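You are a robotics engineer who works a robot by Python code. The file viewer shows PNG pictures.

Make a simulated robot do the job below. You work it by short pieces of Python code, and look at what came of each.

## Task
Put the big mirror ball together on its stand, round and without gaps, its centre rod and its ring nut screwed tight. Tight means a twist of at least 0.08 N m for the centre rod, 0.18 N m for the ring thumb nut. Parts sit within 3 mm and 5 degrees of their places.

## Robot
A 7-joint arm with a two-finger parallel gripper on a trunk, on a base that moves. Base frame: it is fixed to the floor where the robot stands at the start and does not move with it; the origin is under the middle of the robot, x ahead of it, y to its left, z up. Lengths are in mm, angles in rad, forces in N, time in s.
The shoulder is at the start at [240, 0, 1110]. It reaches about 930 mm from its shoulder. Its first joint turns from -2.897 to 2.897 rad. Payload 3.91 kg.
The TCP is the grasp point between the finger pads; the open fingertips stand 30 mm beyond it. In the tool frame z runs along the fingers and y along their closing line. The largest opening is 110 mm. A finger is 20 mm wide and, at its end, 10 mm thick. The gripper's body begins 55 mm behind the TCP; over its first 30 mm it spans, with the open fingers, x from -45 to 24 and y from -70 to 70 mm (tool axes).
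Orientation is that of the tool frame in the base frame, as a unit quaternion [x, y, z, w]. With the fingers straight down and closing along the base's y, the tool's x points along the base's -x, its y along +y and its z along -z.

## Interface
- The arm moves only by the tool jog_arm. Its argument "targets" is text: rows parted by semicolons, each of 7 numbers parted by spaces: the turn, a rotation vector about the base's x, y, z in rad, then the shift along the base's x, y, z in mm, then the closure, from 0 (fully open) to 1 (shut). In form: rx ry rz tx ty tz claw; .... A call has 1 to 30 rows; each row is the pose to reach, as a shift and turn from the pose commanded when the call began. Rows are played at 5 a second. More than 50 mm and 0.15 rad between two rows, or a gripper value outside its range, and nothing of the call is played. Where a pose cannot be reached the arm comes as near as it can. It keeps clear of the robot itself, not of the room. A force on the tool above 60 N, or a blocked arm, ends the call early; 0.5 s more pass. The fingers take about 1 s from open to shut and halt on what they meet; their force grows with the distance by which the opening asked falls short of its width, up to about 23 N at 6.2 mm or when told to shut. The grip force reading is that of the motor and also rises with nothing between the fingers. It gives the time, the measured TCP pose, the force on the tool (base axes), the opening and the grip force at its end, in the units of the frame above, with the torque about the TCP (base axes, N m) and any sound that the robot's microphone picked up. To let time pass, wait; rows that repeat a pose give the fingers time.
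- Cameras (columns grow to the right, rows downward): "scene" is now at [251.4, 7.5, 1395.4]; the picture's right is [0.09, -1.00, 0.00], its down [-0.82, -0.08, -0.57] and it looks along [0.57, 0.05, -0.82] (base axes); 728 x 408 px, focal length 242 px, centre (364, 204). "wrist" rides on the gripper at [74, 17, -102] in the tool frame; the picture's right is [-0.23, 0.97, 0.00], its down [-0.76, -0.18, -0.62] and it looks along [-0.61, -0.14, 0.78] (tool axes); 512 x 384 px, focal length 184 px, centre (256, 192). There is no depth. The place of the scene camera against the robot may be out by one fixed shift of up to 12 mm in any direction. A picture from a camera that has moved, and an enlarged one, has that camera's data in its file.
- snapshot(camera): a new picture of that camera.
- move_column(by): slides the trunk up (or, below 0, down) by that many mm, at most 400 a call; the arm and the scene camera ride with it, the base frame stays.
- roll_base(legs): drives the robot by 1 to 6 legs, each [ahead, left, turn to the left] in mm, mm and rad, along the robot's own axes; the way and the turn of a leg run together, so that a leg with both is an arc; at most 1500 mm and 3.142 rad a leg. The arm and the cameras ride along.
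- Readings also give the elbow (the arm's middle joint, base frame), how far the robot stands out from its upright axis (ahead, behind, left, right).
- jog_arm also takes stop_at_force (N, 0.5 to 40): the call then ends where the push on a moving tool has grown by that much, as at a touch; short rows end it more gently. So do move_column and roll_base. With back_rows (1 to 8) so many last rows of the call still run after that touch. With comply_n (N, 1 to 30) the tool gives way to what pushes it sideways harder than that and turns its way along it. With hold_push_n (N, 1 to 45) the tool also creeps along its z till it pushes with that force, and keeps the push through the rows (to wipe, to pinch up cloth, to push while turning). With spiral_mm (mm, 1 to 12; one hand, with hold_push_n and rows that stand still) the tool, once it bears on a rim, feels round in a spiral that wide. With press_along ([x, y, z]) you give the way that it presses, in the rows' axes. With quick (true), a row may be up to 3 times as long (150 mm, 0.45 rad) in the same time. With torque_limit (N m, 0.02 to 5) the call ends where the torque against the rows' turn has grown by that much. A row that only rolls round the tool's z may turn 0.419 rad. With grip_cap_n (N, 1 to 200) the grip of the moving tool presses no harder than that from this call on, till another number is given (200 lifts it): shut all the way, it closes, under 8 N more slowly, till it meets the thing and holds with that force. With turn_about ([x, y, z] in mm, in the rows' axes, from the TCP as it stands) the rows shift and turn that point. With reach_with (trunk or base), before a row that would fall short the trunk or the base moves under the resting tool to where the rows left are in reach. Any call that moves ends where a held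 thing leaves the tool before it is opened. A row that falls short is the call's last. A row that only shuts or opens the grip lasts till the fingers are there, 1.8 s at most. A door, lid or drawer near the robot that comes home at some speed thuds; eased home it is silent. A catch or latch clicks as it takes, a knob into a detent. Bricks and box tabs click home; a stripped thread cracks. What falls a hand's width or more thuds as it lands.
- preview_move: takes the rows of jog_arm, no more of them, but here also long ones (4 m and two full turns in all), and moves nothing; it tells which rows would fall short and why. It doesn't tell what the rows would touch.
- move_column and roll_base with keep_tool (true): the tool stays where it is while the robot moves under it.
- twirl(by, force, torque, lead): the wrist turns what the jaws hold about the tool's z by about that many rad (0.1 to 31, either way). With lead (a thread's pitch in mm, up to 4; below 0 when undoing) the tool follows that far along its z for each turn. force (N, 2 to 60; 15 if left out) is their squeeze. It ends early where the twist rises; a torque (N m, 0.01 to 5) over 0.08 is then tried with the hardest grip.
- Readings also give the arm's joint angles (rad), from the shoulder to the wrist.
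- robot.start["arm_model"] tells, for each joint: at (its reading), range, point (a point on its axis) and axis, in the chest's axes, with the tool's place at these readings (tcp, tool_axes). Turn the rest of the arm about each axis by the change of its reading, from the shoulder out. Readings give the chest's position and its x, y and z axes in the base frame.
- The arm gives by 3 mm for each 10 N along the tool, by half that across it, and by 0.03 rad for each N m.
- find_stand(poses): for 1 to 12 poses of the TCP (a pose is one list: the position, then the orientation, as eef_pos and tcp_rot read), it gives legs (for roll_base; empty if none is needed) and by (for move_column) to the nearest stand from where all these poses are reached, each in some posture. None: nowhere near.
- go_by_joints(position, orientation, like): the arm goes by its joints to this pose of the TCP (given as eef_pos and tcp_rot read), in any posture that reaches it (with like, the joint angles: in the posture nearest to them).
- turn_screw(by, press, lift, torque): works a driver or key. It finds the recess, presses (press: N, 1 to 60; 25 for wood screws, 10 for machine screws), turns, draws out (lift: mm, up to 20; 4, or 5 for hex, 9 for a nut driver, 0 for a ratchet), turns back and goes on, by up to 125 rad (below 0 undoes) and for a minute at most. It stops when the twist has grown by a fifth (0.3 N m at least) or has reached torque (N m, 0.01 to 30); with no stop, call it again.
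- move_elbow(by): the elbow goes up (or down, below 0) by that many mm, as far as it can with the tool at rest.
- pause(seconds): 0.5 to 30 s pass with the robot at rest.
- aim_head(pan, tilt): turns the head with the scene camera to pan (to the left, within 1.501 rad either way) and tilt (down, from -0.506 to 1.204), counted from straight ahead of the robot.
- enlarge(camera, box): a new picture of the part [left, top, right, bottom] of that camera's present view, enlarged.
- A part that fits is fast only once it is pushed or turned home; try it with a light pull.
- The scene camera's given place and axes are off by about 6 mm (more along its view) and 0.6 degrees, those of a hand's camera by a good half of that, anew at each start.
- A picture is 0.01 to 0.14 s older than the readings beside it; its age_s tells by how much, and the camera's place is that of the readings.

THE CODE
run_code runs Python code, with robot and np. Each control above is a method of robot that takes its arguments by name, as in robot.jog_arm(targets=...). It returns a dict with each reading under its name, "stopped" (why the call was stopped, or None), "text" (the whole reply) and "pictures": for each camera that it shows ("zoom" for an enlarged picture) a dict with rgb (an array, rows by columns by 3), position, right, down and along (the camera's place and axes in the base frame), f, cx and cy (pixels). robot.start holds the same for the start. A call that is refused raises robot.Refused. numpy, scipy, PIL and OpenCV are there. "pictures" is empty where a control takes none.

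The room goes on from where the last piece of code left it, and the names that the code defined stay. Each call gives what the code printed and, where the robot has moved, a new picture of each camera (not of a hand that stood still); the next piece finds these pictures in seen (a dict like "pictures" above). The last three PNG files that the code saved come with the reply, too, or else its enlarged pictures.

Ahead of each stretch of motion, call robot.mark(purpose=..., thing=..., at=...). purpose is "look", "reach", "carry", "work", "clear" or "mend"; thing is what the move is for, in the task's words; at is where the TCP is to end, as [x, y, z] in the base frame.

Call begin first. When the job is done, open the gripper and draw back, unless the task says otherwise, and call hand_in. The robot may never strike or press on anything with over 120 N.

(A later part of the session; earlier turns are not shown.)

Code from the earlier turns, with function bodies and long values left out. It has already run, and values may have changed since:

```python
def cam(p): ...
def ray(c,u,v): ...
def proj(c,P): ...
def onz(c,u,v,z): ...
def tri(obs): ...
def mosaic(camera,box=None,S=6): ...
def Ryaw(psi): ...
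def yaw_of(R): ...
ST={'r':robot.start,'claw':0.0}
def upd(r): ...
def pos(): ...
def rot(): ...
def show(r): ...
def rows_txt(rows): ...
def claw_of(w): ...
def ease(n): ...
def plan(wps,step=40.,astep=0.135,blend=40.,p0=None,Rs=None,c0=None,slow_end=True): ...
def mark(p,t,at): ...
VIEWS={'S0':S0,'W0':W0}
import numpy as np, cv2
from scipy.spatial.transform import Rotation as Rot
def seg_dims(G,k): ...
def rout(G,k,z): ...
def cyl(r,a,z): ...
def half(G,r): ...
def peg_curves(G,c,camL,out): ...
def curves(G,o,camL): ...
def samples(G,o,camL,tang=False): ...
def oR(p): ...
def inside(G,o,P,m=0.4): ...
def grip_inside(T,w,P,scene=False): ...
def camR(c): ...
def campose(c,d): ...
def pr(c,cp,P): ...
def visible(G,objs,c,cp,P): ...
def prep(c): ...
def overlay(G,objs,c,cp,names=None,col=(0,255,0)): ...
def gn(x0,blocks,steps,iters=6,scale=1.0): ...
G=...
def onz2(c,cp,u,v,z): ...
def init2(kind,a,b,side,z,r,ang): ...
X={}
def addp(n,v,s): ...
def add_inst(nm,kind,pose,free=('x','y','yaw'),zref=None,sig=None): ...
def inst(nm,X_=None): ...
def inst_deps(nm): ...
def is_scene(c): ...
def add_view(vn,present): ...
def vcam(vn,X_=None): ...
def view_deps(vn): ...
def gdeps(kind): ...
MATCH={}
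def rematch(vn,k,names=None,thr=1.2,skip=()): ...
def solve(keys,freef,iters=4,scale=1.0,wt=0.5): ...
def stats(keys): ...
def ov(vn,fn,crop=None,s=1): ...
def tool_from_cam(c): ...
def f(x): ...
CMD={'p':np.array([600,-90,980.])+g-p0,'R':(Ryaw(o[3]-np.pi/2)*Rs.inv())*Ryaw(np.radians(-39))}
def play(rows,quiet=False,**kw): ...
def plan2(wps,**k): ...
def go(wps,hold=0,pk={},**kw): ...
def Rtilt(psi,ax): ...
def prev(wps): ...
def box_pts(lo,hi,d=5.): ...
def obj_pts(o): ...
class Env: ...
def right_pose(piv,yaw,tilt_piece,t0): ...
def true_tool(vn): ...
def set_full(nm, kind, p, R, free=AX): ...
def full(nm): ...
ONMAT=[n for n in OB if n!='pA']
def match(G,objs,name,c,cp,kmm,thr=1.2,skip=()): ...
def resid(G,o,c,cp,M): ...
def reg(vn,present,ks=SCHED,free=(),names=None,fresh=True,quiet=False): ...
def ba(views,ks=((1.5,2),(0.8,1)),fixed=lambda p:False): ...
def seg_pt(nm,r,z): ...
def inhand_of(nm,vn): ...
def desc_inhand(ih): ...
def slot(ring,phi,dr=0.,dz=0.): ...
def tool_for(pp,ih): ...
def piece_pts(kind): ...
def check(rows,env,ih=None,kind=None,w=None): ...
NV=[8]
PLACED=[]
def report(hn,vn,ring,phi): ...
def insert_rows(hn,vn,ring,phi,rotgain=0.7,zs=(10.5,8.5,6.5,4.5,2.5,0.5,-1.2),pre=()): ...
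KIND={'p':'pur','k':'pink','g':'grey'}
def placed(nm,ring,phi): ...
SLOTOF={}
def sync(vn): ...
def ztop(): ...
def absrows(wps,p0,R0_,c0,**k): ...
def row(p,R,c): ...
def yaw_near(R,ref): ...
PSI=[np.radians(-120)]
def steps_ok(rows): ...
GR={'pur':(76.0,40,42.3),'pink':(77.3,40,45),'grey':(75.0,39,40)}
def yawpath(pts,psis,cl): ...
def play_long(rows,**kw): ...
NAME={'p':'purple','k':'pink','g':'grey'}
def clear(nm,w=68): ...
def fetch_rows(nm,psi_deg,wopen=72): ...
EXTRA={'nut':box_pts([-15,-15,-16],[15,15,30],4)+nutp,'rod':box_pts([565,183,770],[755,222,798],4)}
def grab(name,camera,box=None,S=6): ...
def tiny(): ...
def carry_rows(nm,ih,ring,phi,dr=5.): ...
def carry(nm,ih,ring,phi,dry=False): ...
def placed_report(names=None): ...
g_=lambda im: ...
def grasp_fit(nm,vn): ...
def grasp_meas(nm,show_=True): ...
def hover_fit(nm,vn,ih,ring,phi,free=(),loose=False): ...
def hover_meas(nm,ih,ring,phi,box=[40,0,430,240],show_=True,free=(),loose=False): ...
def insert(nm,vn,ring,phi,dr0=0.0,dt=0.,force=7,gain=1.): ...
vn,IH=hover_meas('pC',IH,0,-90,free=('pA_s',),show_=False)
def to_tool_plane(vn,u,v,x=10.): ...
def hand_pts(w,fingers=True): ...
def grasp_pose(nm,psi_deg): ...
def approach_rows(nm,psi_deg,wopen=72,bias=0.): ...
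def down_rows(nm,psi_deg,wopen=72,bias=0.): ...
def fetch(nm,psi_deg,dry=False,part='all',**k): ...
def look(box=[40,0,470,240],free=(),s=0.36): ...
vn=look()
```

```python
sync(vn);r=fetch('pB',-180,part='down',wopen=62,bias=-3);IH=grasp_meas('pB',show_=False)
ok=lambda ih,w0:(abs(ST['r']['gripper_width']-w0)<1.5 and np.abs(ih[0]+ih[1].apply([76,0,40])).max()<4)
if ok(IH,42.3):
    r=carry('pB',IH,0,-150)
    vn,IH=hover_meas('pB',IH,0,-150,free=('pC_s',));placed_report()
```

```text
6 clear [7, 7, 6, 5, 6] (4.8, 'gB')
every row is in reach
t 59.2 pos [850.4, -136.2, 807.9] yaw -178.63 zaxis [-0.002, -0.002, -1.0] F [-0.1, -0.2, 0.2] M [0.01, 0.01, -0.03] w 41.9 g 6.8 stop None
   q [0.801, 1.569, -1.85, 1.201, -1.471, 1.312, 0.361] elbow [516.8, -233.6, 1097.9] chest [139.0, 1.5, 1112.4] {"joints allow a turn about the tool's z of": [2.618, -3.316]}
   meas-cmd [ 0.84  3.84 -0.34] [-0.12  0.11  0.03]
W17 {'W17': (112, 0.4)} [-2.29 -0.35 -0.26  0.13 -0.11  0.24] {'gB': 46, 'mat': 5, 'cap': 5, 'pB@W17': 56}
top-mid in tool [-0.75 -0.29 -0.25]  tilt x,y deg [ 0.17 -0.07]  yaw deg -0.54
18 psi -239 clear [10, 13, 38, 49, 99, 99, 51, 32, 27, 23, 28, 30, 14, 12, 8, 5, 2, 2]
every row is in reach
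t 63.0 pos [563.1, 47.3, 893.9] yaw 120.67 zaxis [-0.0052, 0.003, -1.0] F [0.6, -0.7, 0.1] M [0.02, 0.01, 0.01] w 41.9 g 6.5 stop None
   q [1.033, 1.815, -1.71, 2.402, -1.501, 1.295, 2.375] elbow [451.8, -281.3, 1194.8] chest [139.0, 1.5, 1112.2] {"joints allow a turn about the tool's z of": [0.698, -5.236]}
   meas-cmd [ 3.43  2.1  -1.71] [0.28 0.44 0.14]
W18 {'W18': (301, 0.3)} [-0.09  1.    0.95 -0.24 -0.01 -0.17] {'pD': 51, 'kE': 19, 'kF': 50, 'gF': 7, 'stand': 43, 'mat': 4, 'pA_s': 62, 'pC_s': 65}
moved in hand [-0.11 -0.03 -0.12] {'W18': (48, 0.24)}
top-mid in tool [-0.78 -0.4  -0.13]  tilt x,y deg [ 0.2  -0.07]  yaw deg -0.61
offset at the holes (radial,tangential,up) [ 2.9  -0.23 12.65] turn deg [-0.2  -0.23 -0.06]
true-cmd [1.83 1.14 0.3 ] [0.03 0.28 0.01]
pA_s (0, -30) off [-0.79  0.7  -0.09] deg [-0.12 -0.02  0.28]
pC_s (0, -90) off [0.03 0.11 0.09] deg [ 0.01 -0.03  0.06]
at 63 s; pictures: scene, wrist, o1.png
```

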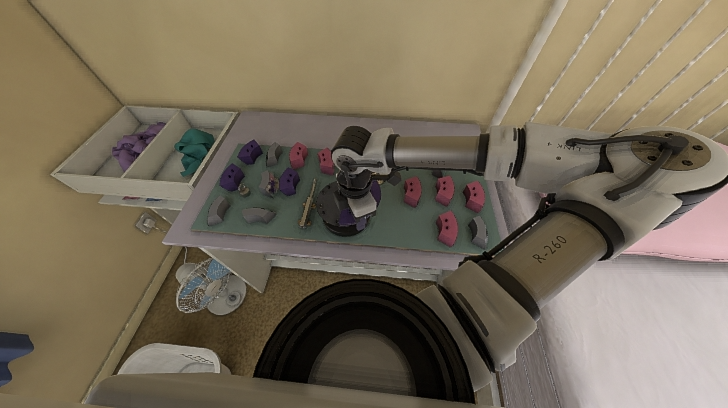

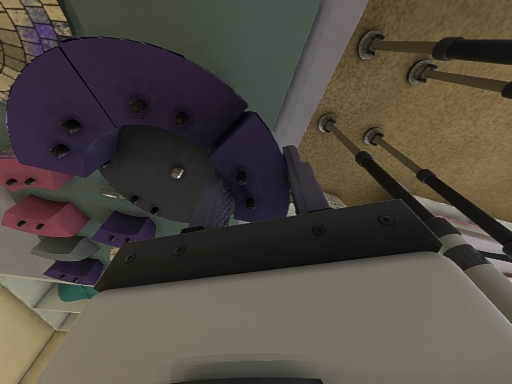

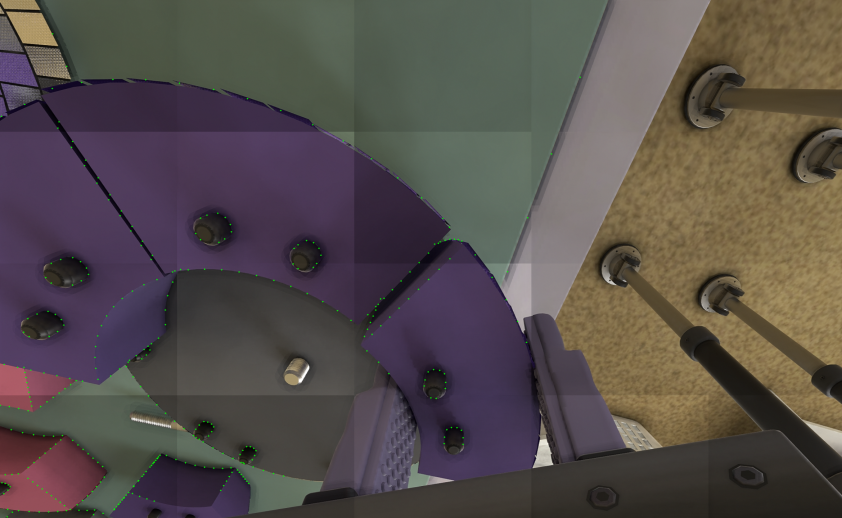

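```python
r=insert('pB',vn,0,-150,dr0=-0.2)
vn,IH=hover_meas('pB',IH,0,-150,free=('pC_s',),show_=False);placed_report()
```

```text
stop: stopped in row 10: t F [-0.1, -0.9, 0.6] w 41.9 t 65.6 []
W19 {'W19': (258, 0.27)} [-0.54  0.47  0.17 -0.16 -0.05 -0.17] {'pD': 44, 'kE': 14, 'kF': 36, 'stand': 40, 'mat': 4, 'pA_s': 55, 'pC_s': 65}
moved in hand [0.03 0.15 0.13] {'W19': (40, 0.24)}
top-mid in tool [-0.63 -0.37 -0.27]  tilt x,y deg [ 0.19 -0.07]  yaw deg -0.72
offset at the holes (radial,tangential,up) [-0.85 -0.73  0.3 ] turn deg [ 0.02  0.22 -0.21]
true-cmd [ 0.09 -2.12 -0.43] [-0.23  0.01 -0.16]
pA_s (0, -30) off [-0.79  0.7  -0.09] deg [-0.12 -0.02  0.28]
pC_s (0, -90) off [0.12 0.   0.27] deg [-0.1  -0.03  0.14]
at 66 s; pictures: scene, wrist
```

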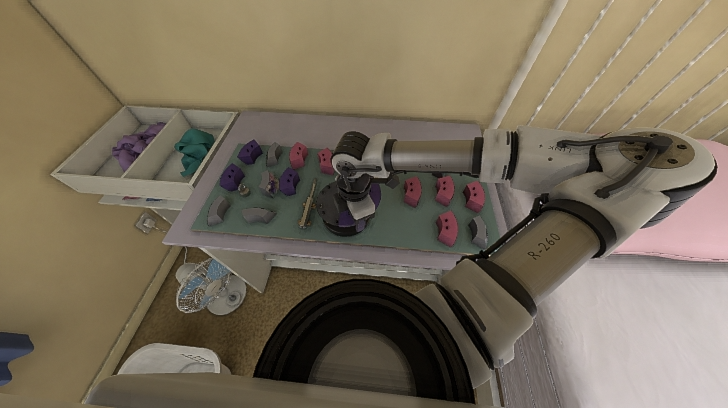

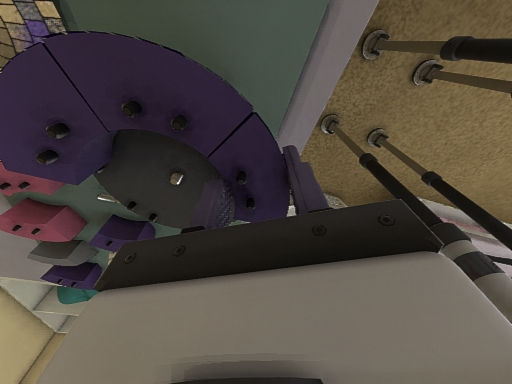

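```python
placed('pB',0,-150);sync(vn)
cp5=vcam('W5')
for q in[(455,545),(345,690),(300,712)]: print('floor',onz2(VIEWS['W5'],cp5,q[0]*2,q[1]*2,0))
sc=cam(robot.start['pictures']['scene'])
for z in(200,300,400,500):
    print(z,[onz2(VIEWS['W5'],cp5,q[0]*2,q[1]*2,z)[:2].round(0) for q in[(270,380),(368,480),(200,715),(62,620)]],[onz(sc,*q,z)[:2].round(0) for q in[(150,345),(213,350),(219,372)]])
poses=[]
for n in['pF','gF','gB','kD','gA','pE','gC']:
    gp,psi,_,_=grasp_pose(n,-180);poses.append(list(gp)+list(Ryaw(psi).as_quat()))
for ring,phi,ps in[(1,180,-90),(2,-150,-240),(2,150,-120)]:
    p,R=slot(ring,phi);poses.append(list(p+R.apply([76,0,40]))+list(Ryaw(np.radians(ps)).as_quat()))
print(robot.find_stand(poses=[[float(v) for v in p] for p in poses])['text'])
r=robot.enlarge(camera='scene',box=[90,230,400,404])
```

```text
floor [170.71 628.07   0.  ]
floor [-194.11  595.75    0.  ]
floor [-297.8   640.79    0.  ]
200 [array([206., 994.]), array([219., 679.]), array([-260.,  619.]), array([-384.,  993.])] [array([260., 927.]), array([267., 651.]), array([195., 592.])]
300 [array([255., 842.]), array([266., 570.]), array([-148.,  518.]), array([-256.,  842.])] [array([259., 850.]), array([266., 597.]), array([200., 543.])]
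400 [array([303., 691.]), array([313., 460.]), array([-37., 417.]), array([-128.,  690.])] [array([258., 773.]), array([264., 543.]), array([205., 495.])]
500 [array([352., 539.]), array([360., 351.]), array([ 74., 316.]), array([ -0., 539.])] [array([258., 696.]), array([263., 489.]), array([209., 446.])]
legs: [[150.0, 150.0, 0.0]]
by: -200.0
at 66 s; pictures: scene, wrist, 536_zoom.png
```

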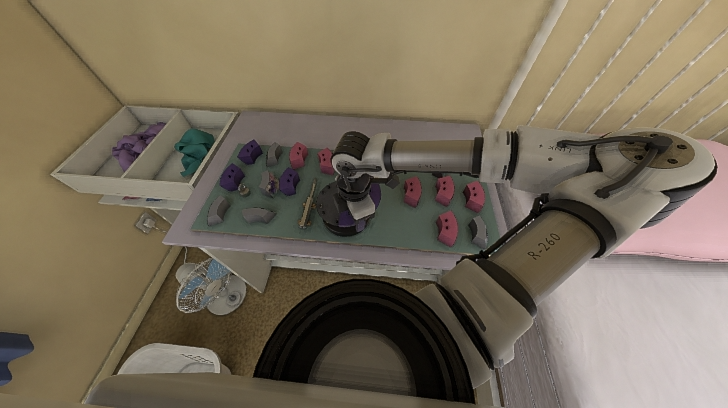

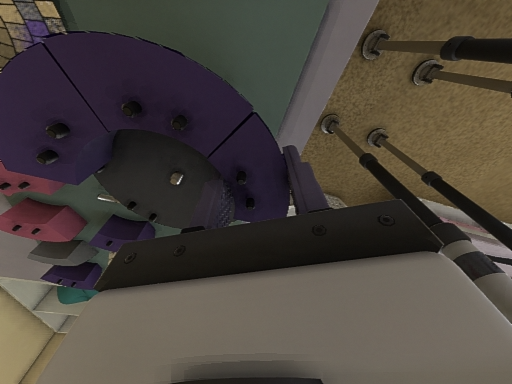

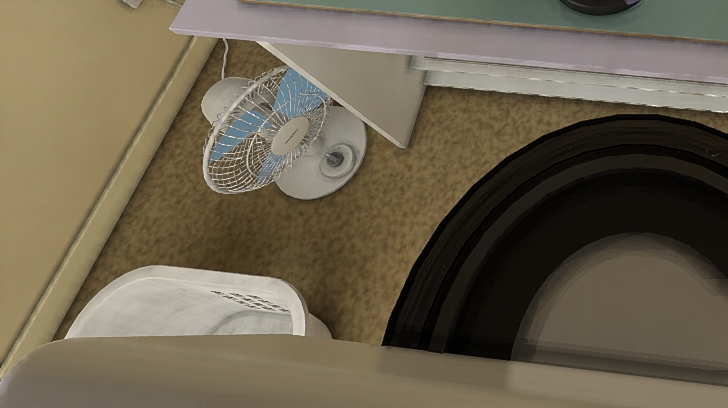

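```python
c=CMD['p'];R=CMD['R'];mark('clear','purple mirror ball segment',c+[0,0,85])
r=play([row(c,R,claw_of(68))]+[row(c+[0,0,z],R,claw_of(68)) for z in(9,23,45,70,85)])
mark('reach','purple mirror ball segment',CMD['p']+[0,110,0])
r=upd(robot.roll_base(legs=[[0,110,0]]));show(r);print(r['robot x, y, heading'])
CMD['p']=pos();CMD['R']=rot()
vn=look(box=[0,0,470,240])
```

```text
t 67.8 pos [564.4, 48.2, 966.7] yaw 120.67 zaxis [0.0064, 0.0032, -1.0] F [0.0, 0.5, -0.3] M [-0.02, -0.01, -0.03] w 67.7 g 0.1 stop None
   q [1.084, 1.899, -1.504, 2.384, -1.3, 1.374, 2.321] elbow [429.2, -284.2, 1229.4] chest [139.1, 1.5, 1112.2] {"joints allow a turn about the tool's z of": [0.698, -5.411]}
   meas-cmd [ 0.31 -0.58 -1.67] [ 0.23 -0.01  0.16]
t 69.1 pos [564.1, 160.8, 966.2] yaw 120.77 zaxis [0.0055, 0.0015, -1.0] F [0.4, 0.0, 0.5] M [-0.02, -0.02, 0.0] w 67.7 g 0.0 stop None
   q [1.082, 1.899, -1.504, 2.384, -1.299, 1.374, 2.323] elbow [432.3, -173.6, 1227.1] chest [140.3, 111.7, 1112.3] {}
[-2.1, 112.3, 0.001]
W20 {'W20': (776, 0.42)} [ 0.58 -0.79  0.68 -0.11  0.08 -0.02] {'pD': 100, 'pE': 49, 'pF': 112, 'kE': 89, 'kF': 100, 'gD': 7, 'gE': 57, 'gF': 80, 'stand': 104, 'mat': 20, 'pB_s': 53, 'pA_s': 5}
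true-cmd [-0.32 -3.33  0.35] [-0.16 -0.04 -0.01]
at 69 s; pictures: scene, wrist, o1.png
```

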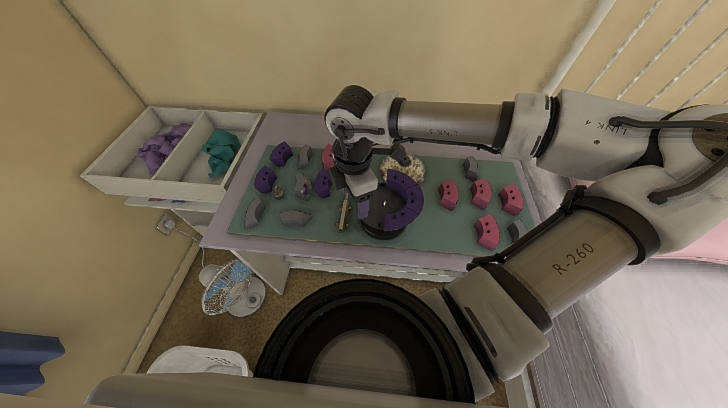

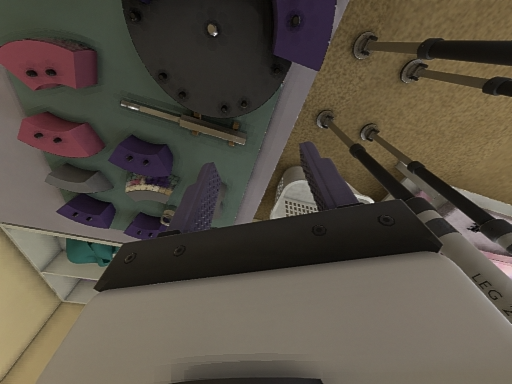

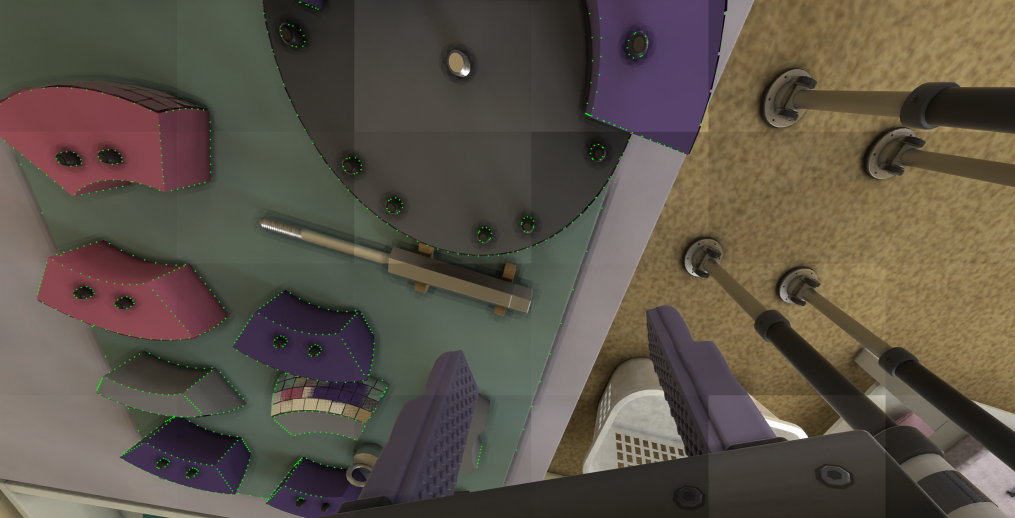

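```python
sd=ba(['S0','S1','S3','W0','W1','W3','W5','W6','W8','W10','W16','W20'],ks=((1,1.2),),fixed=lambda p:p in G or '@' in p or '_s.' in p or p.startswith('pA'))
for n in ['stand','pD','gE','pF']: print(n,inst(n)['pose'][:3],np.degrees(inst(n)['pose'][3]).round(2))
sync(vn);PSI[0]=np.radians(-239)
GR['pur']=(75.8,48,42.3)
r=fetch('pD',-180,part='up',wopen=53,bias=-0.5);vn=look(free=('pD','gE'))
```

```text
{'S0': (1291, 0.23), 'W0': (1093, 0.26), 'S1': (1641, 0.25), 'W1': (496, 0.35), 'W3': (363, 0.34), 'W5': (274, 0.45), 'W6': (162, 0.38), 'S3': (1684, 0.27), 'W8': (269, 0.48), 'W10': (346, 0.46), 'W16': (247, 0.38), 'W20': (779, 0.34)}
sc [ 9.14  2.81  1.69 -0.27 -0.01 -0.13]
he [-1.5   0.22 -1.42 -0.06  0.04  0.14]
S0 [-0.08 -0.02 -0.08  0.   -0.01 -0.  ]
S1 [ 0.07 -0.03  0.03 -0.    0.    0.  ]
S3 [ 0.01  0.01  0.03 -0.    0.01  0.  ]
W0 [-1.44 -0.69 -1.69  0.09  0.08 -0.02]
W1 [ 0.67 -1.06 -1.11  0.1  -0.   -0.06]
W3 [-0.19  0.21  1.16  0.07 -0.04  0.04]
W5 [-0.35  0.83 -0.61 -0.35  0.14  0.14]
W6 [-0.04 -0.26 -0.02 -0.02  0.07 -0.13]
W8 [ 0.09  0.17 -0.39  0.01  0.09 -0.01]
W10 [ 0.61 -0.37  0.96  0.   -0.04  0.06]
W16 [-0.76 -0.76  0.79  0.07  0.06 -0.07]
W20 [ 0.61 -0.7   0.32 -0.11  0.07  0.  ]
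stand [629.53  86.46 843.31] 0.03
pD [724.49 210.12 768.2 ] 90.06
gE [699.58 417.88 768.2 ] -77.73
pF [824.76 383.82 768.2 ] 75.24
17 clear [99, 99, 99, 99, 99, 99, 99, 99, 52, 37, 29, 20, 14, 8, 4, 5] (4.5, 'gE')
every row is in reach
t 72.1 pos [724.2, 287.6, 860.6] yaw -179.77 zaxis [-0.004, -0.006, -1.0] F [0.2, -0.6, 0.1] M [0.0, 0.02, 0.02] w 53.9 g 0.2 stop None
   q [0.503, 1.658, -1.763, 1.74, -1.511, 1.372, 1.22] elbow [571.9, -30.4, 1134.0] chest [139.2, 110.7, 1111.9] {"joints allow a turn about the tool's z of": [1.745, -4.189]}
   meas-cmd [-0.21  2.18 -1.6 ] [-0.34  0.23  0.17]
W21 {'W21': (399, 0.39)} [ 0.22 -0.55 -1.18 -0.   -0.17 -0.05] {'pD': 94, 'pE': 110, 'pF': 20, 'kE': 35, 'kF': 32, 'gC': 14, 'gD': 5, 'gE': 38, 'gF': 46, 'stand': 5}
true-cmd [-0.76  0.05 -0.98] [-0.19  0.12  0.14]
at 72 s; pictures: scene, wrist, o1.png
```

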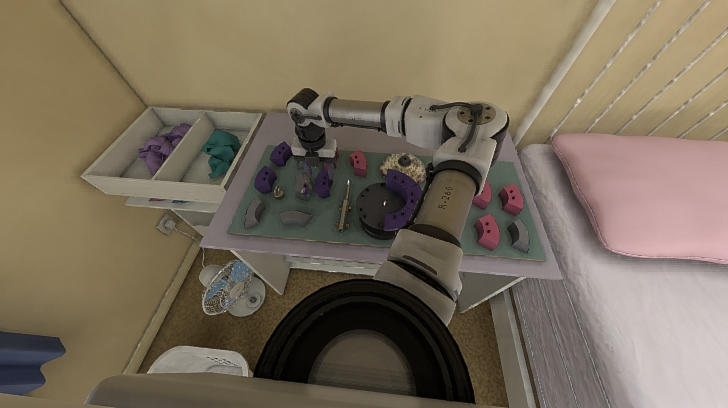

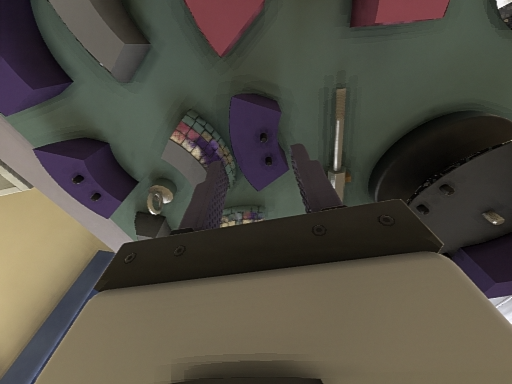

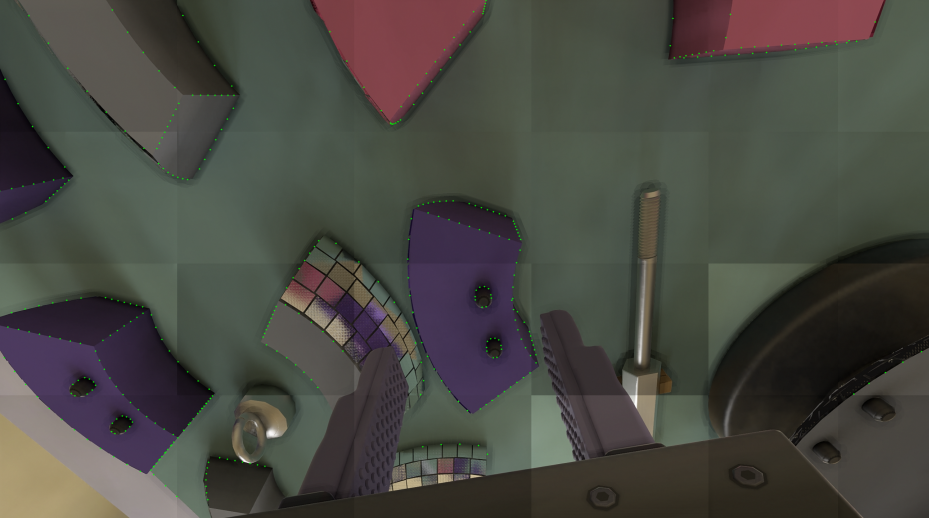

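```python
def tight_down(nm,psi_deg,wopen,bias,stepz=8):
    gp,psi,er,w=grasp_pose(nm,psi_deg);Rg=Ryaw(psi);z0=CMD['p'][2]-gp[2];n=int(np.ceil(z0/stepz))
    rows=[row(gp+[0,0,z0*(1-(i+1)/n)]+er*bias,Rg,claw_of(wopen)) for i in range(n)]
    rows+=[row(gp,Rg,claw_of(wopen)),row(gp,Rg,1)]
    mark('reach',NAME[nm[0]]+' mirror ball segment',gp);r=play(rows,grip_cap_n=7);ONMAT.remove(nm);return r
def ok(ih,w0,zg=40):
    m=ih[0]+ih[1].apply([76,0,zg]);return abs(ST['r']['gripper_width']-w0)<1.5 and np.abs(m).max()<4
sync(vn);r=tight_down('pD',-180,53,-0.5);IH=grasp_meas('pD')
if ok(IH,42.3,48):
    r=carry('pD',IH,0,150)
    vn,IH=hover_meas('pD',IH,0,150,free=('pB_s',),box=[100,0,490,240]);placed_report()
```

```text
t 75.1 pos [724.8, 288.8, 817.4] yaw 179.77 zaxis [0.0, 0.004, -1.0] F [-0.8, 0.2, -0.4] M [-0.03, 0.01, 0.0] w 42.2 g 6.2 stop None
   q [0.49, 1.599, -1.826, 1.716, -1.576, 1.311, 1.227] elbow [570.7, -27.8, 1115.1] chest [139.2, 110.7, 1112.0] {"joints allow a turn about the tool's z of": [1.745, -4.189]}
   meas-cmd [0.42 2.88 1.2 ] [ 0.23  0.   -0.25]
W22 {'W22': (103, 0.23)} [-0.6  -1.32  0.64 -0.04 -0.01 -0.16] {'kF': 13, 'gE': 30, 'pD@W22': 60}
top-mid in tool [-1.01 -0.32  9.01]  tilt x,y deg [-0.11 -0.27]  yaw deg -0.68
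16 psi -121 clear [12, 24, 53, 99, 99, 99, 57, 54, 53, 36, 14, 12, 8, 5, 2, 2]
every row is in reach
t 78.5 pos [560.9, 129.0, 906.2] yaw -120.77 zaxis [-0.0055, 0.0015, -1.0] F [1.0, 1.7, -0.4] M [0.04, 0.01, 0.0] w 42.3 g 5.6 stop None
   q [1.148, 1.669, -1.613, 2.412, -1.529, 1.47, 0.227] elbow [418.8, -205.6, 1147.1] chest [139.2, 110.7, 1112.3] {"joints allow a turn about the tool's z of": [2.793, -3.142]}
   meas-cmd [0.7  1.38 1.38] [ 0.05  0.03 -0.12]
W23 {'W23': (208, 0.85)} [ 0.72 -0.42  0.41  0.04  0.22 -0.06] {'kB': 16, 'stand': 71, 'mat': 5, 'pA_s': 75, 'pC_s': 36, 'pB_s': 5}
moved in hand [-0.02  0.07 -0.11] {'W23': (60, 0.32)}
top-mid in tool [-1.08 -0.3   9.13]  tilt x,y deg [-0.09 -0.28]  yaw deg -0.66
offset at the holes (radial,tangential,up) [ 4.12 -0.83 14.29] turn deg [-0.02 -0.25 -0.14]
true-cmd [1.39 0.24 1.94] [ 0.17  0.21 -0.12]
pA_s (0, -30) off [-0.66  0.76 -0.04] deg [-0.12 -0.02  0.24]
pC_s (0, -90) off [0.09 0.11 0.32] deg [-0.1  -0.03  0.11]
pB_s (0, -150) off [-0.33  0.28  0.11] deg [-0.03 -0.05  0.08]
at 79 s; pictures: scene, wrist, o2.png, o1.png
```

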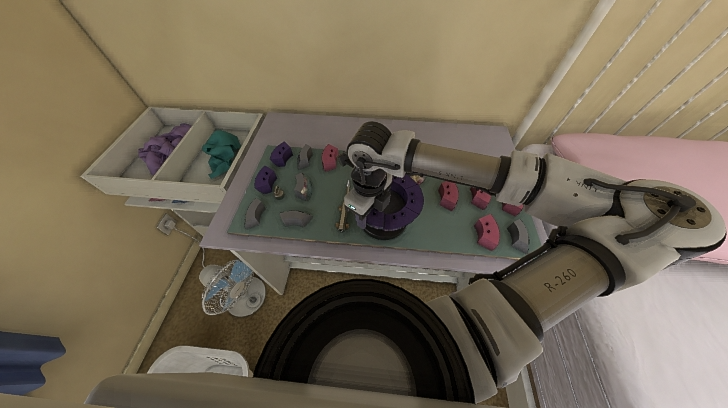

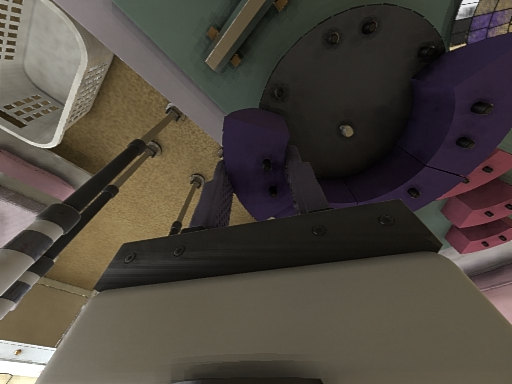

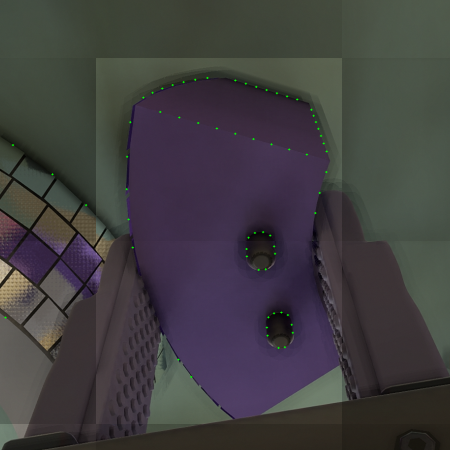

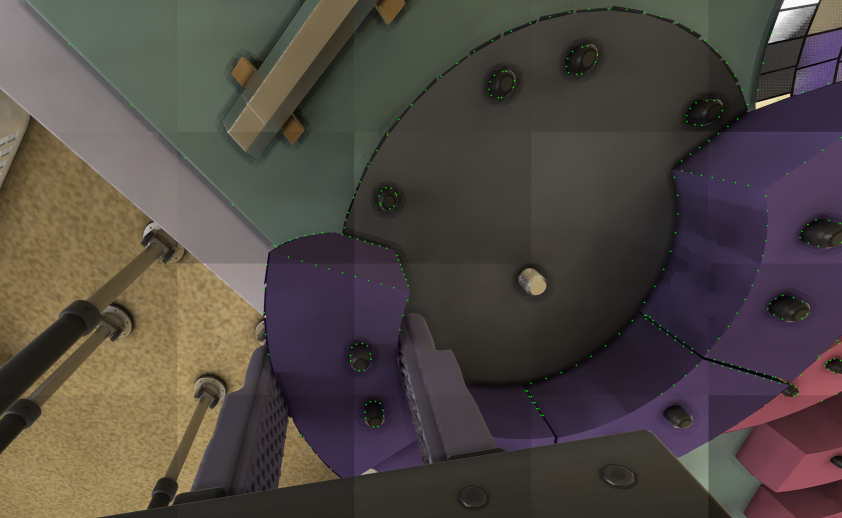

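```python
IH=hover_fit('pD',vn,IH,0,150,free=('pA_s','pC_s'));placed_report()
r=insert('pD',vn,0,150,dr0=0.1)
vn,IH=hover_meas('pD',IH,0,150,free=('pA_s','pC_s'),show_=False,box=[100,0,490,240]);placed_report()
```

```text
W23 {'W23': (203, 0.38)} [ 0.48 -1.08  0.76  0.16  0.15 -0.04] {'kB': 16, 'stand': 71, 'mat': 5, 'pA_s': 75, 'pC_s': 32, 'pB_s': 4}
moved in hand [-0.   -0.01  0.  ] {'W23': (60, 0.31)}
top-mid in tool [-1.08 -0.3   9.13]  tilt x,y deg [-0.07 -0.3 ]  yaw deg -0.67
offset at the holes (radial,tangential,up) [ 3.97 -0.49 14.47] turn deg [-0.14 -0.23 -0.12]
true-cmd [ 1.28 -0.22  2.12] [ 0.29  0.14 -0.1 ]
pA_s (0, -30) off [-0.38  0.17 -0.09] deg [-0.11  0.17  0.22]
pC_s (0, -90) off [0.19 0.25 0.81] deg [-0.2  -0.33  0.14]
pB_s (0, -150) off [-0.33  0.28  0.11] deg [-0.03 -0.05  0.08]
stop: stopped in row 10: t F [0.3, -0.3, 0.7] w 42.3 t 81.1 []
W24 {'W24': (145, 0.36)} [ 0.66 -1.32 -0.28  0.03  0.03  0.07] {'stand': 67, 'mat': 5, 'cap': 4, 'pA_s': 53, 'pC_s': 16}
moved in hand [-0.01  0.02  0.03] {'W24': (60, 0.26)}
top-mid in tool [-1.1  -0.29  9.1 ]  tilt x,y deg [ 0.01 -0.27]  yaw deg -0.71
offset at the holes (radial,tangential,up) [0.33 0.19 0.5 ] turn deg [ 0.07 -0.16 -0.07]
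true-cmd [ 0.71 -2.42  0.82] [ 0.03  0.19 -0.08]
pA_s (0, -30) off [-0.48  0.31  0.19] deg [-0.29  0.11  0.27]
pC_s (0, -90) off [1.09 1.34 0.64] deg [-0.08 -0.13  0.28]
pB_s (0, -150) off [-0.33  0.28  0.11] deg [-0.03 -0.05  0.08]
at 81 s; pictures: scene, wrist
```

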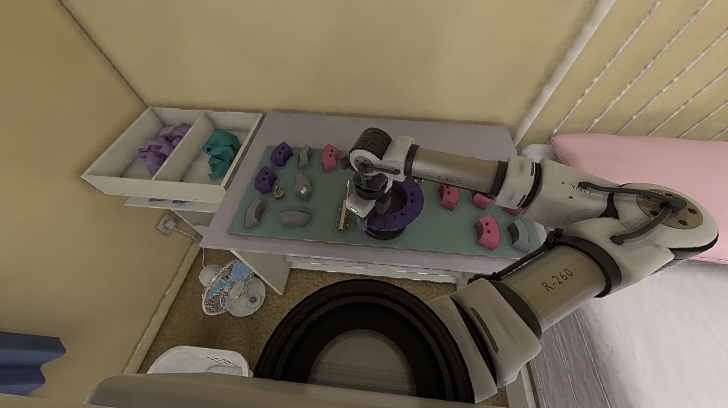

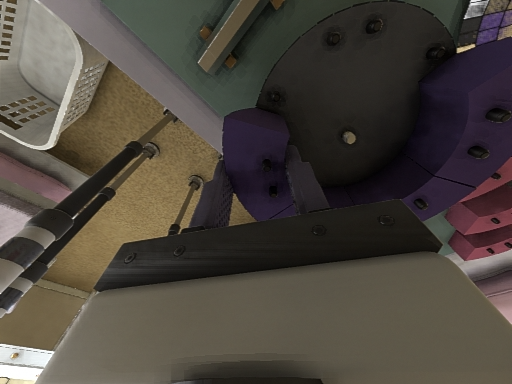

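```python
def placed(nm,ring,phi,vn=None):
    p,R=slot(ring,phi);n=nm+'_s';add_inst(n,KIND[nm[0]],[*p,R.as_rotvec()[2],0,0],('x','y','yaw'),sig=dict(x=.6,y=.6,yaw=.004))
    if n not in PLACED: PLACED.append(n)
    SLOTOF[n]=(ring,phi)
    if vn:
        q,Q=full(nm+'@'+vn);d=(q+Q.apply([72,0,30]))-(p+R.apply([72,0,30]));X[n+'.x']+=0.7*d[0];X[n+'.y']+=0.7*d[1]
for n,(ring,phi) in list(SLOTOF.items()): placed(n[:2],ring,phi)
placed('pD',0,150,vn)
vs=['W13','W14','W15','W18','W19','W20','W23','W24']
for k,sc in((1.5,2),(0.8,1)):
    for v in vs: rematch(v,k)
    solve([q for q in MATCH if q[0] in vs and '@' not in q[1]],lambda p:p.split('.')[0] in vs or '_s.' in p,scale=sc)
placed_report();sync(vn)
GR['pur']=(75.8,40,42.3)
def cycle(nm,prev,psi,ring,phi,free=(),box=[100,0,490,240],zg=None,**k):
    global IH,vn
    if prev: clear(prev)
    r=fetch(nm,psi,**k);IH=grasp_meas(nm,show_=False);g_=GR[KIND[nm[0]]]
    assert ok(IH,g_[2],g_[1]),'grasp'
    r=carry(nm,IH,ring,phi)
    vn,IH=hover_meas(nm,IH,ring,phi,free=free,box=box)
cycle('pE','pD',-180,0,90,free=('pA_s',))
```

```text
pA_s (0, -30) off [-0.61  0.48  0.  ] deg [0.   0.   0.35]
pC_s (0, -90) off [0.3 0.3 0. ] deg [0.   0.   0.08]
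pB_s (0, -150) off [-0.58 -0.2   0.  ] deg [-0.  -0.   0.2]
pD_s (0, 150) off [ 0.17  0.1  -0.  ] deg [ 0.  0. -0.]
18 clear [31, 36, 57, 99, 99, 99, 99, 99, 56, 40, 26, 20, 18, 18, 18, 18, 19] (18.2, 'nut')
every row is in reach
t 88.6 pos [724.2, 478.6, 808.3] yaw 180.00 zaxis [-0.006, -0.006, -1.0] F [0.6, -1.3, 0.0] M [-0.01, -0.03, 0.0] w 41.8 g 6.1 stop None
   q [-0.016, 1.538, -1.805, 1.288, -1.532, 1.346, 1.304] elbow [597.8, 150.2, 1095.9] chest [139.6, 111.1, 1113.8] {"joints allow a turn about the tool's z of": [1.745, -4.189]}
   meas-cmd [-0.12  2.93  0.1 ] [-0.34  0.34 -0.11]
W25 {'W25': (75, 0.24)} [ 0.04 -1.08 -0.64  0.05  0.09  0.  ] {'mat': 8, 'pE@W25': 59, 'pF': 8}
top-mid in tool [-0.16 -0.29 -0.67]  tilt x,y deg [-0.31  0.3 ]  yaw deg -0.24
15 psi -180 clear [17, 17, 20, 30, 43, 56, 99, 99, 55, 24, 12, 8, 5, 3, 3]
every row is in reach
t 91.9 pos [629.1, 167.8, 894.5] yaw 179.42 zaxis [-0.008, -0.01, -0.9999] F [-0.3, -0.3, -0.3] M [0.02, 0.0, -0.01] w 42.3 g 6.4 stop None
   q [0.925, 1.737, -1.705, 2.176, -1.506, 1.379, 1.244] elbow [480.8, -150.9, 1171.2] chest [139.5, 110.3, 1114.9] {"joints allow a turn about the tool's z of": [1.745, -4.189]}
   meas-cmd [-0.54  0.64 -0.64] [-0.28  0.15 -0.37]
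W26 {'W26': (264, 0.33)} [ 0.37 -0.52  0.49 -0.03 -0.15 -0.11] {'gD': 70, 'gE': 7, 'stand': 36, 'mat': 5, 'pA_s': 60, 'pC_s': 56, 'pB_s': 30}
moved in hand [ 0.02  0.04 -0.07] {'W26': (59, 0.22)}
top-mid in tool [-0.2  -0.31 -0.61]  tilt x,y deg [-0.32  0.23]  yaw deg -0.18
offset at the holes (radial,tangential,up) [ 3.11 -0.72 11.97] turn deg [-0.08  0.33 -0.39]
true-cmd [ 0.76 -1.68 -0.5 ] [-0.27 -0.07 -0.33]
at 92 s; pictures: scene, wrist, o1.png
```

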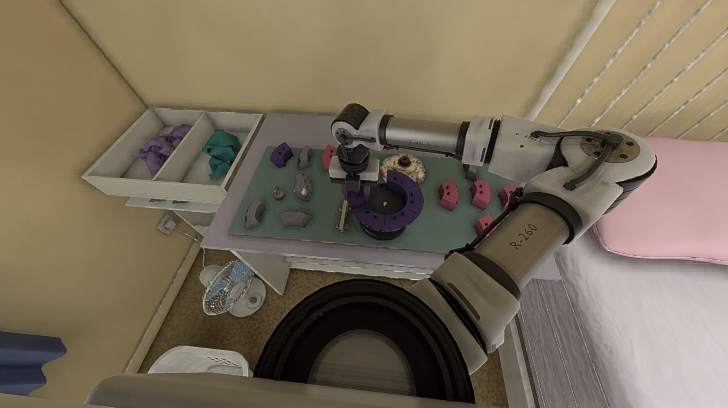

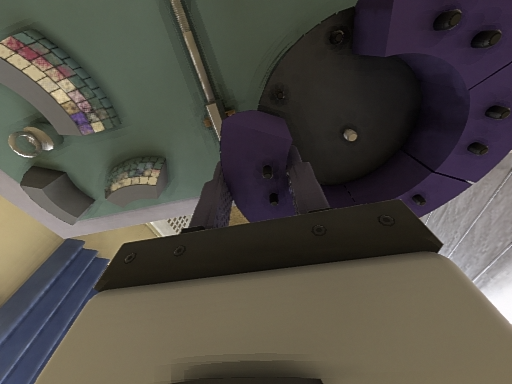

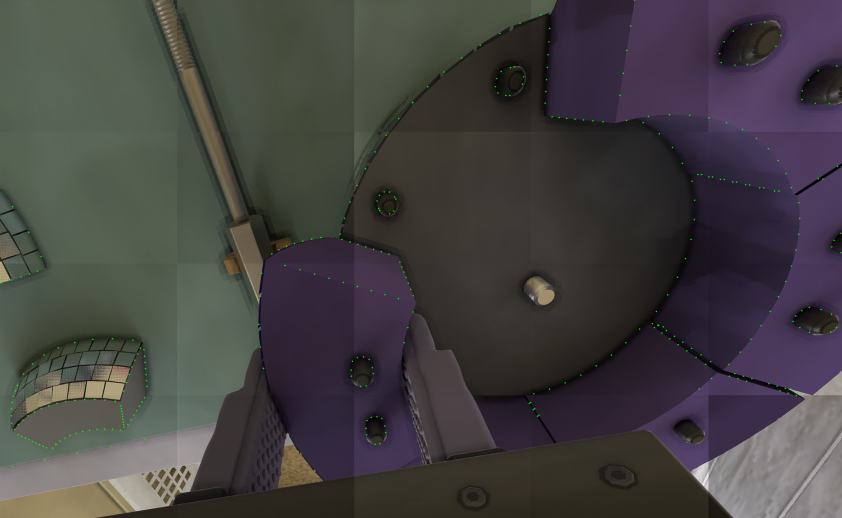

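```python
def seat(nm,ring,phi,box=[100,0,490,240],dr0=0.1,free=()):
    global IH,vn
    r=insert(nm,vn,ring,phi,dr0=dr0)
    vn,IH=hover_meas(nm,IH,ring,phi,show_=False,box=box,free=free)
    p,R=full(nm+'@'+vn);sp,sR=slot(ring,phi);e=sR.inv().apply(p+R.apply([68,0,0])-sp)-[68,0,0]
    assert e[2]<1.3 and np.abs(e[:2]).max()<1.6,'not seated'
    placed(nm,ring,phi,vn);sync(vn)
seat('pE',0,90)
cycle('pF','pE',-195,0,30,free=('pA_s',),wopen=62,bias=1.)
```

```text
stop: stopped in row 7: th F [-0.2, -0.1, -0.3] w 42.1 t 93.8 []
W27 {'W27': (239, 0.33)} [-0.72 -0.94 -0.33 -0.13 -0.18 -0.15] {'gD': 70, 'gE': 7, 'stand': 36, 'mat': 5, 'pA_s': 56, 'pC_s': 45, 'pB_s': 20}
moved in hand [ 0.02 -0.31  0.72] {'W27': (56, 0.33)}
top-mid in tool [ 0.11 -0.33 -1.33]  tilt x,y deg [-0.22  0.21]  yaw deg 0.13
offset at the holes (radial,tangential,up) [2.1  0.72 8.03] turn deg [ 0.09 -0.07 -0.22]
true-cmd [ 0.25 -2.13 -1.17] [-0.03 -0.15 -0.05]
Traceback (most recent call last):
  File "code57", line 9, in <module>
    seat('pE',0,90)
    ~~~~^^^^^^^^^^^
  File "code57", line 7, in seat
    assert e[2]<1.3 and np.abs(e[:2]).max()<1.6,'not seated'
           ^^^^^^^^^^^^^^^^^^^^^^^^^^^^^^^^^^^^
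AssertionError: not seated
at 94 s; pictures: scene, wrist
```

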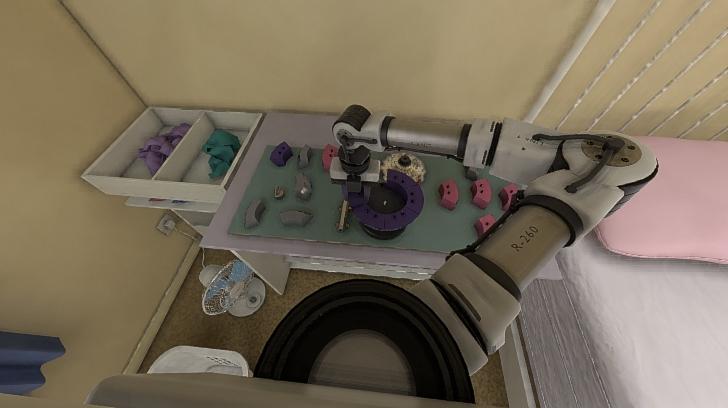

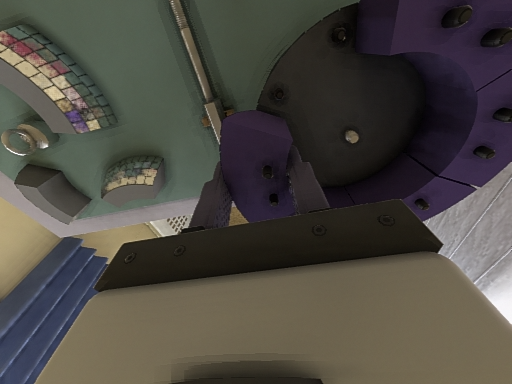

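```python
def insert(nm,vn,ring,phi,dr0=0.0,dt=0.,force=7,gain=1.):
    hn=nm+'@'+vn;tp,tR=true_tool(vn);p,R=full(hn);sp,sR=slot(ring,phi)
    dv=(sR*R.inv()).as_rotvec()*gain;D=Rot.from_rotvec(dv)
    ref=p+R.apply([68,0,0]);tgt=sp+sR.apply([68+dr0,dt,0]);sh=tgt+D.apply(tp-ref)-tp
    z0=ref[2]-tgt[2]
    seq=[z0-1,z0-2.5] if z0>11 else [z0+0.6,z0+0.2]
    seq+=[z for z in(8.5,6.5,4,1.8,0,-1,-1.8,-1.8) if z<seq[-1]-1]
    rows=[list(dv)+list(sh+[0,0,z])+[1] for z in seq]
    mark('carry',NAME[nm[0]]+' mirror ball segment',tp+sh)
    r=play(rows,stop_at_force=force,quiet=True);print('stop:',(r['stopped'] or 'none')[:20],'F',r['wrist_force'],'w',r['gripper_width'],'t',r['time'],[(k,r[k]) for k in r if 'sound' in k or 'heard' in k]);return r
def carry_rows(nm,ih,ring,phi,dr=1.8):
    c=CMD['p'];R=CMD['R'];ps0=yaw_near(R,PSI[0])
    hp,hR=tool_for(slot(ring,phi,dr,12.5),ih);psi=yaw_near(hR,np.radians(-110))
    if abs(psi+2*np.pi-ps0)<abs(psi-ps0) and psi+2*np.pi<np.radians(50): psi+=2*np.pi
    if abs(psi-2*np.pi-ps0)<abs(psi-ps0) and psi-2*np.pi>np.radians(-280): psi-=2*np.pi
    st=inst('stand')['pose'][:2];zs=max(ztop()+22+40,hp[2]+30)
    o_=26 if abs(phi)>170 else 34
    A=tool_for(slot(ring,phi,o_,0),ih)[0];B=tool_for(slot(ring,phi,o_-8,30),ih)[0]
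    d=A[:2]-c[:2];ts=np.linspace(0,1,41)
    er=(A[:2]-st)/np.linalg.norm(A[:2]-st);outside=(-d/np.linalg.norm(d))@er>0.8 and abs(psi-ps0)<0.7
    near=[t for t in ts if np.linalg.norm(c[:2]+d*t-st)<185];t1=float(np.clip(min(near),0.0,0.8))
    up=c+[0,0,72]
    if outside: pts=[c,up,np.r_[c[:2]+d*t1,max(B[2]+12,up[2])],B];ps=[ps0,ps0,psi,psi]
    else:
        pts=[c,up,np.r_[c[:2]+d*t1,zs],np.r_[A[:2],zs],B];ps=[ps0,ps0,ps0+(psi-ps0)*max(t1,.2),psi,psi]
    rows=[row(c+[0,0,8],R,1)];pts[0]=c+[0,0,8]
    wp=yawpath(pts,ps,[1]*len(pts));wp[-1]=(wp[-1][0],hR,1)
    if not outside: wp[-2]=(wp[-2][0],hR,1)
    rows+=absrows(wp,pts[0],R,1,step=42,astep=0.14,blend=35)
    for a,b in[(o_*0.5,25),(9,22),(4,20),(dr,18),(dr,15.5),(dr,13)]: rows.append(row(tool_for(slot(ring,phi,a,b),ih)[0],hR,1))
    return rows,tool_for(slot(ring,phi),ih)[0],psi
def carry(nm,ih,ring,phi,dry=False):
    rows,seat_,psi=carry_rows(nm,ih,ring,phi);assert steps_ok(rows)
    k=KIND[nm[0]];env=Env(ONMAT+PLACED,EXTRA);cl=check(rows,env,ih,k,GR[k][2]);m=[min(a[0],a[2]) for a in cl]
    print(len(rows),'psi',round(np.degrees(psi)),'clear',[round(a) if np.isfinite(a) else 99 for a in m])
    pv=robot.preview_move(targets=rows_txt(rows if len(rows)<=30 else rows[::2]))['text'];print(pv)
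    if dry: return rows
    assert min(m[2:-6])>8 and pv.startswith('every')
    mark('carry',NAME[nm[0]]+' mirror ball segment',seat_)
    r=play_long(rows);PSI[0]=psi;return r
seat('pE',0,90)
cycle('pF','pE',-195,0,30,free=('pA_s',),wopen=62,bias=1.)
```

```text
stop: none F [2.7, -0.9, 1.5] w 42.1 t 95.7 []
W28 {'W28': (206, 0.35)} [-0.46 -0.07  0.36 -0.04 -0.12 -0.08] {'gD': 61, 'stand': 35, 'mat': 5, 'pA_s': 51, 'pC_s': 34, 'pB_s': 16, 'gE': 4}
moved in hand [-0.01  0.04 -0.01] {'W28': (54, 0.26)}
top-mid in tool [ 0.06 -0.32 -1.32]  tilt x,y deg [-0.22  0.15]  yaw deg 0.18
offset at the holes (radial,tangential,up) [ 0.31  0.62 -0.28] turn deg [-0.06  0.09  0.24]
true-cmd [-0.41 -1.84  0.34] [-0.06 -0.21  0.23]
18 clear [17, 29, 39, 99, 99, 99, 99, 99, 99, 51, 40, 34, 28, 22, 18, 19, 20] (17.3, 'pE_s')
every row is in reach
t 102.7 pos [844.1, 459.8, 807.1] yaw 165.18 zaxis [-0.0015, 0.0042, -1.0] F [-0.8, -0.8, 0.5] M [0.0, 0.01, -0.05] w 42.2 g 5.9 stop None
   q [-0.204, 1.489, -1.782, 0.641, -1.445, 1.381, 1.103] elbow [583.7, 216.9, 1072.5] chest [140.2, 111.0, 1112.1] {"joints allow a turn about the tool's z of": [1.92, -4.014]}
   meas-cmd [ 0.02  2.68 -1.1 ] [ 0.24  0.08 -0.06]
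W29 {'W29': (101, 0.5)} [-0.03 -0.18  0.1  -0.03  0.15 -0.1 ] {'gF': 36, 'mat': 9, 'pF@W29': 56}
top-mid in tool [-1.14 -0.27 -0.97]  tilt x,y deg [-0.29 -0.01]  yaw deg -0.21
19 psi -240 clear [24, 32, 43, 46, 57, 99, 99, 99, 99, 53, 35, 15, 12, 8, 4, 2, 0, 0, 1]
every row is in reach
t 107.0 pos [697.0, 126.9, 895.1] yaw 119.74 zaxis [-0.0076, 0.0067, -0.9999] F [-0.3, 0.0, -0.9] M [0.0, -0.06, 0.04] w 42.2 g 6.3 stop None
   q [0.93, 1.773, -1.751, 1.962, -1.438, 1.326, 2.049] elbow [482.5, -152.7, 1181.3] chest [139.1, 111.3, 1116.1] {"joints allow a turn about the tool's z of": [1.047, -5.061]}
   meas-cmd [-0.22  2.63 -0.24] [ 0.13  0.3  -0.08]
W30 {'W30': (377, 0.34)} [ 0.1  -0.67 -0.27 -0.16  0.06 -0.02] {'kE': 77, 'kF': 88, 'gF': 21, 'cap': 15, 'pA_s': 54, 'pC_s': 46, 'pB_s': 56, 'pD_s': 20}
moved in hand [ 0.09 -0.3   0.61] {'W30': (38, 0.25)}
top-mid in tool [-0.85 -0.36 -1.58]  tilt x,y deg [-0.25 -0.  ]  yaw deg -0.20
offset at the holes (radial,tangential,up) [ 1.91 -0.64 12.78] turn deg [ 0.06  0.14 -0.13]
true-cmd [ 0.3  -0.28 -0.85] [-0.06  0.14 -0.12]
at 107 s; pictures: scene, wrist, o1.png
```

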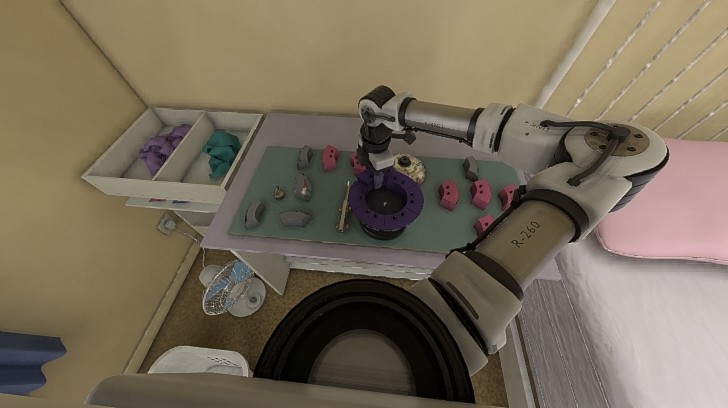

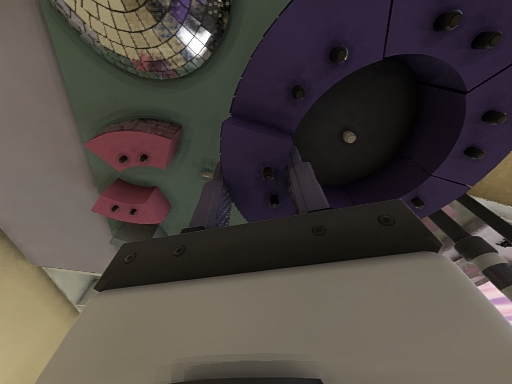

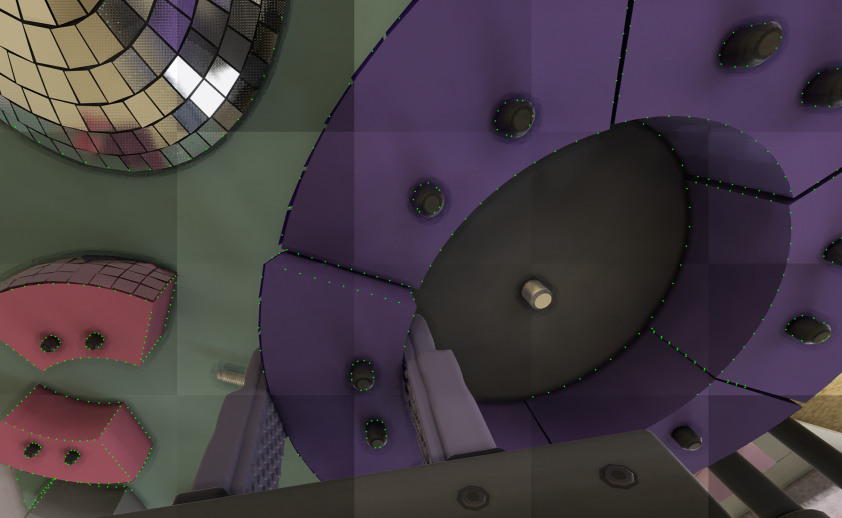

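```python
seat('pF',0,30);clear('pF')
vn=look(box=[60,0,512,240],free=tuple(PLACED));placed_report()
```

```text
stop: none F [-1.5, -0.1, 4.0] w 42.2 t 109.2 []
W31 {'W31': (309, 0.37)} [ 0.14  0.21  0.27 -0.08 -0.03 -0.11] {'kE': 73, 'kF': 76, 'gF': 7, 'cap': 15, 'pA_s': 53, 'pC_s': 36, 'pB_s': 35, 'pD_s': 14}
moved in hand [-0.03 -0.06  0.13] {'W31': (37, 0.28)}
top-mid in tool [-0.79 -0.33 -1.72]  tilt x,y deg [-0.24  0.  ]  yaw deg -0.26
offset at the holes (radial,tangential,up) [ 0.55 -0.2  -0.06] turn deg [-0.02  0.18 -0.11]
true-cmd [ 0.89 -0.11  0.73] [-0.18  0.28 -0.29]
W32 {'W32': (604, 0.34)} [ 0.33 -0.72  0.2  -0.1   0.02 -0.01] {'kE': 90, 'kF': 85, 'gF': 50, 'mat': 9, 'cap': 20, 'pA_s': 56, 'pC_s': 60, 'pB_s': 86, 'pD_s': 41, 'pE_s': 33, 'pF_s': 74}
true-cmd [-1.01  0.06 -3.3 ] [0.12 0.07 0.06]
pA_s (0, -30) off [-0.16  0.37  0.  ] deg [0.   0.   0.28]
pC_s (0, -90) off [0.7  0.59 0.  ] deg [0.   0.   0.26]
pB_s (0, -150) off [-0.63  0.09  0.  ] deg [-0.   -0.    0.07]
pD_s (0, 150) off [ 0.11  0.81 -0.  ] deg [0.   0.   0.38]
pE_s (0, 90) off [-0.19 -1.78  0.  ] deg [ 0.    0.   -0.46]
pF_s (0, 30) off [ 0.58 -0.53  0.  ] deg [ 0.   0.  -0.1]
at 112 s; pictures: scene, wrist, o1.png
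```

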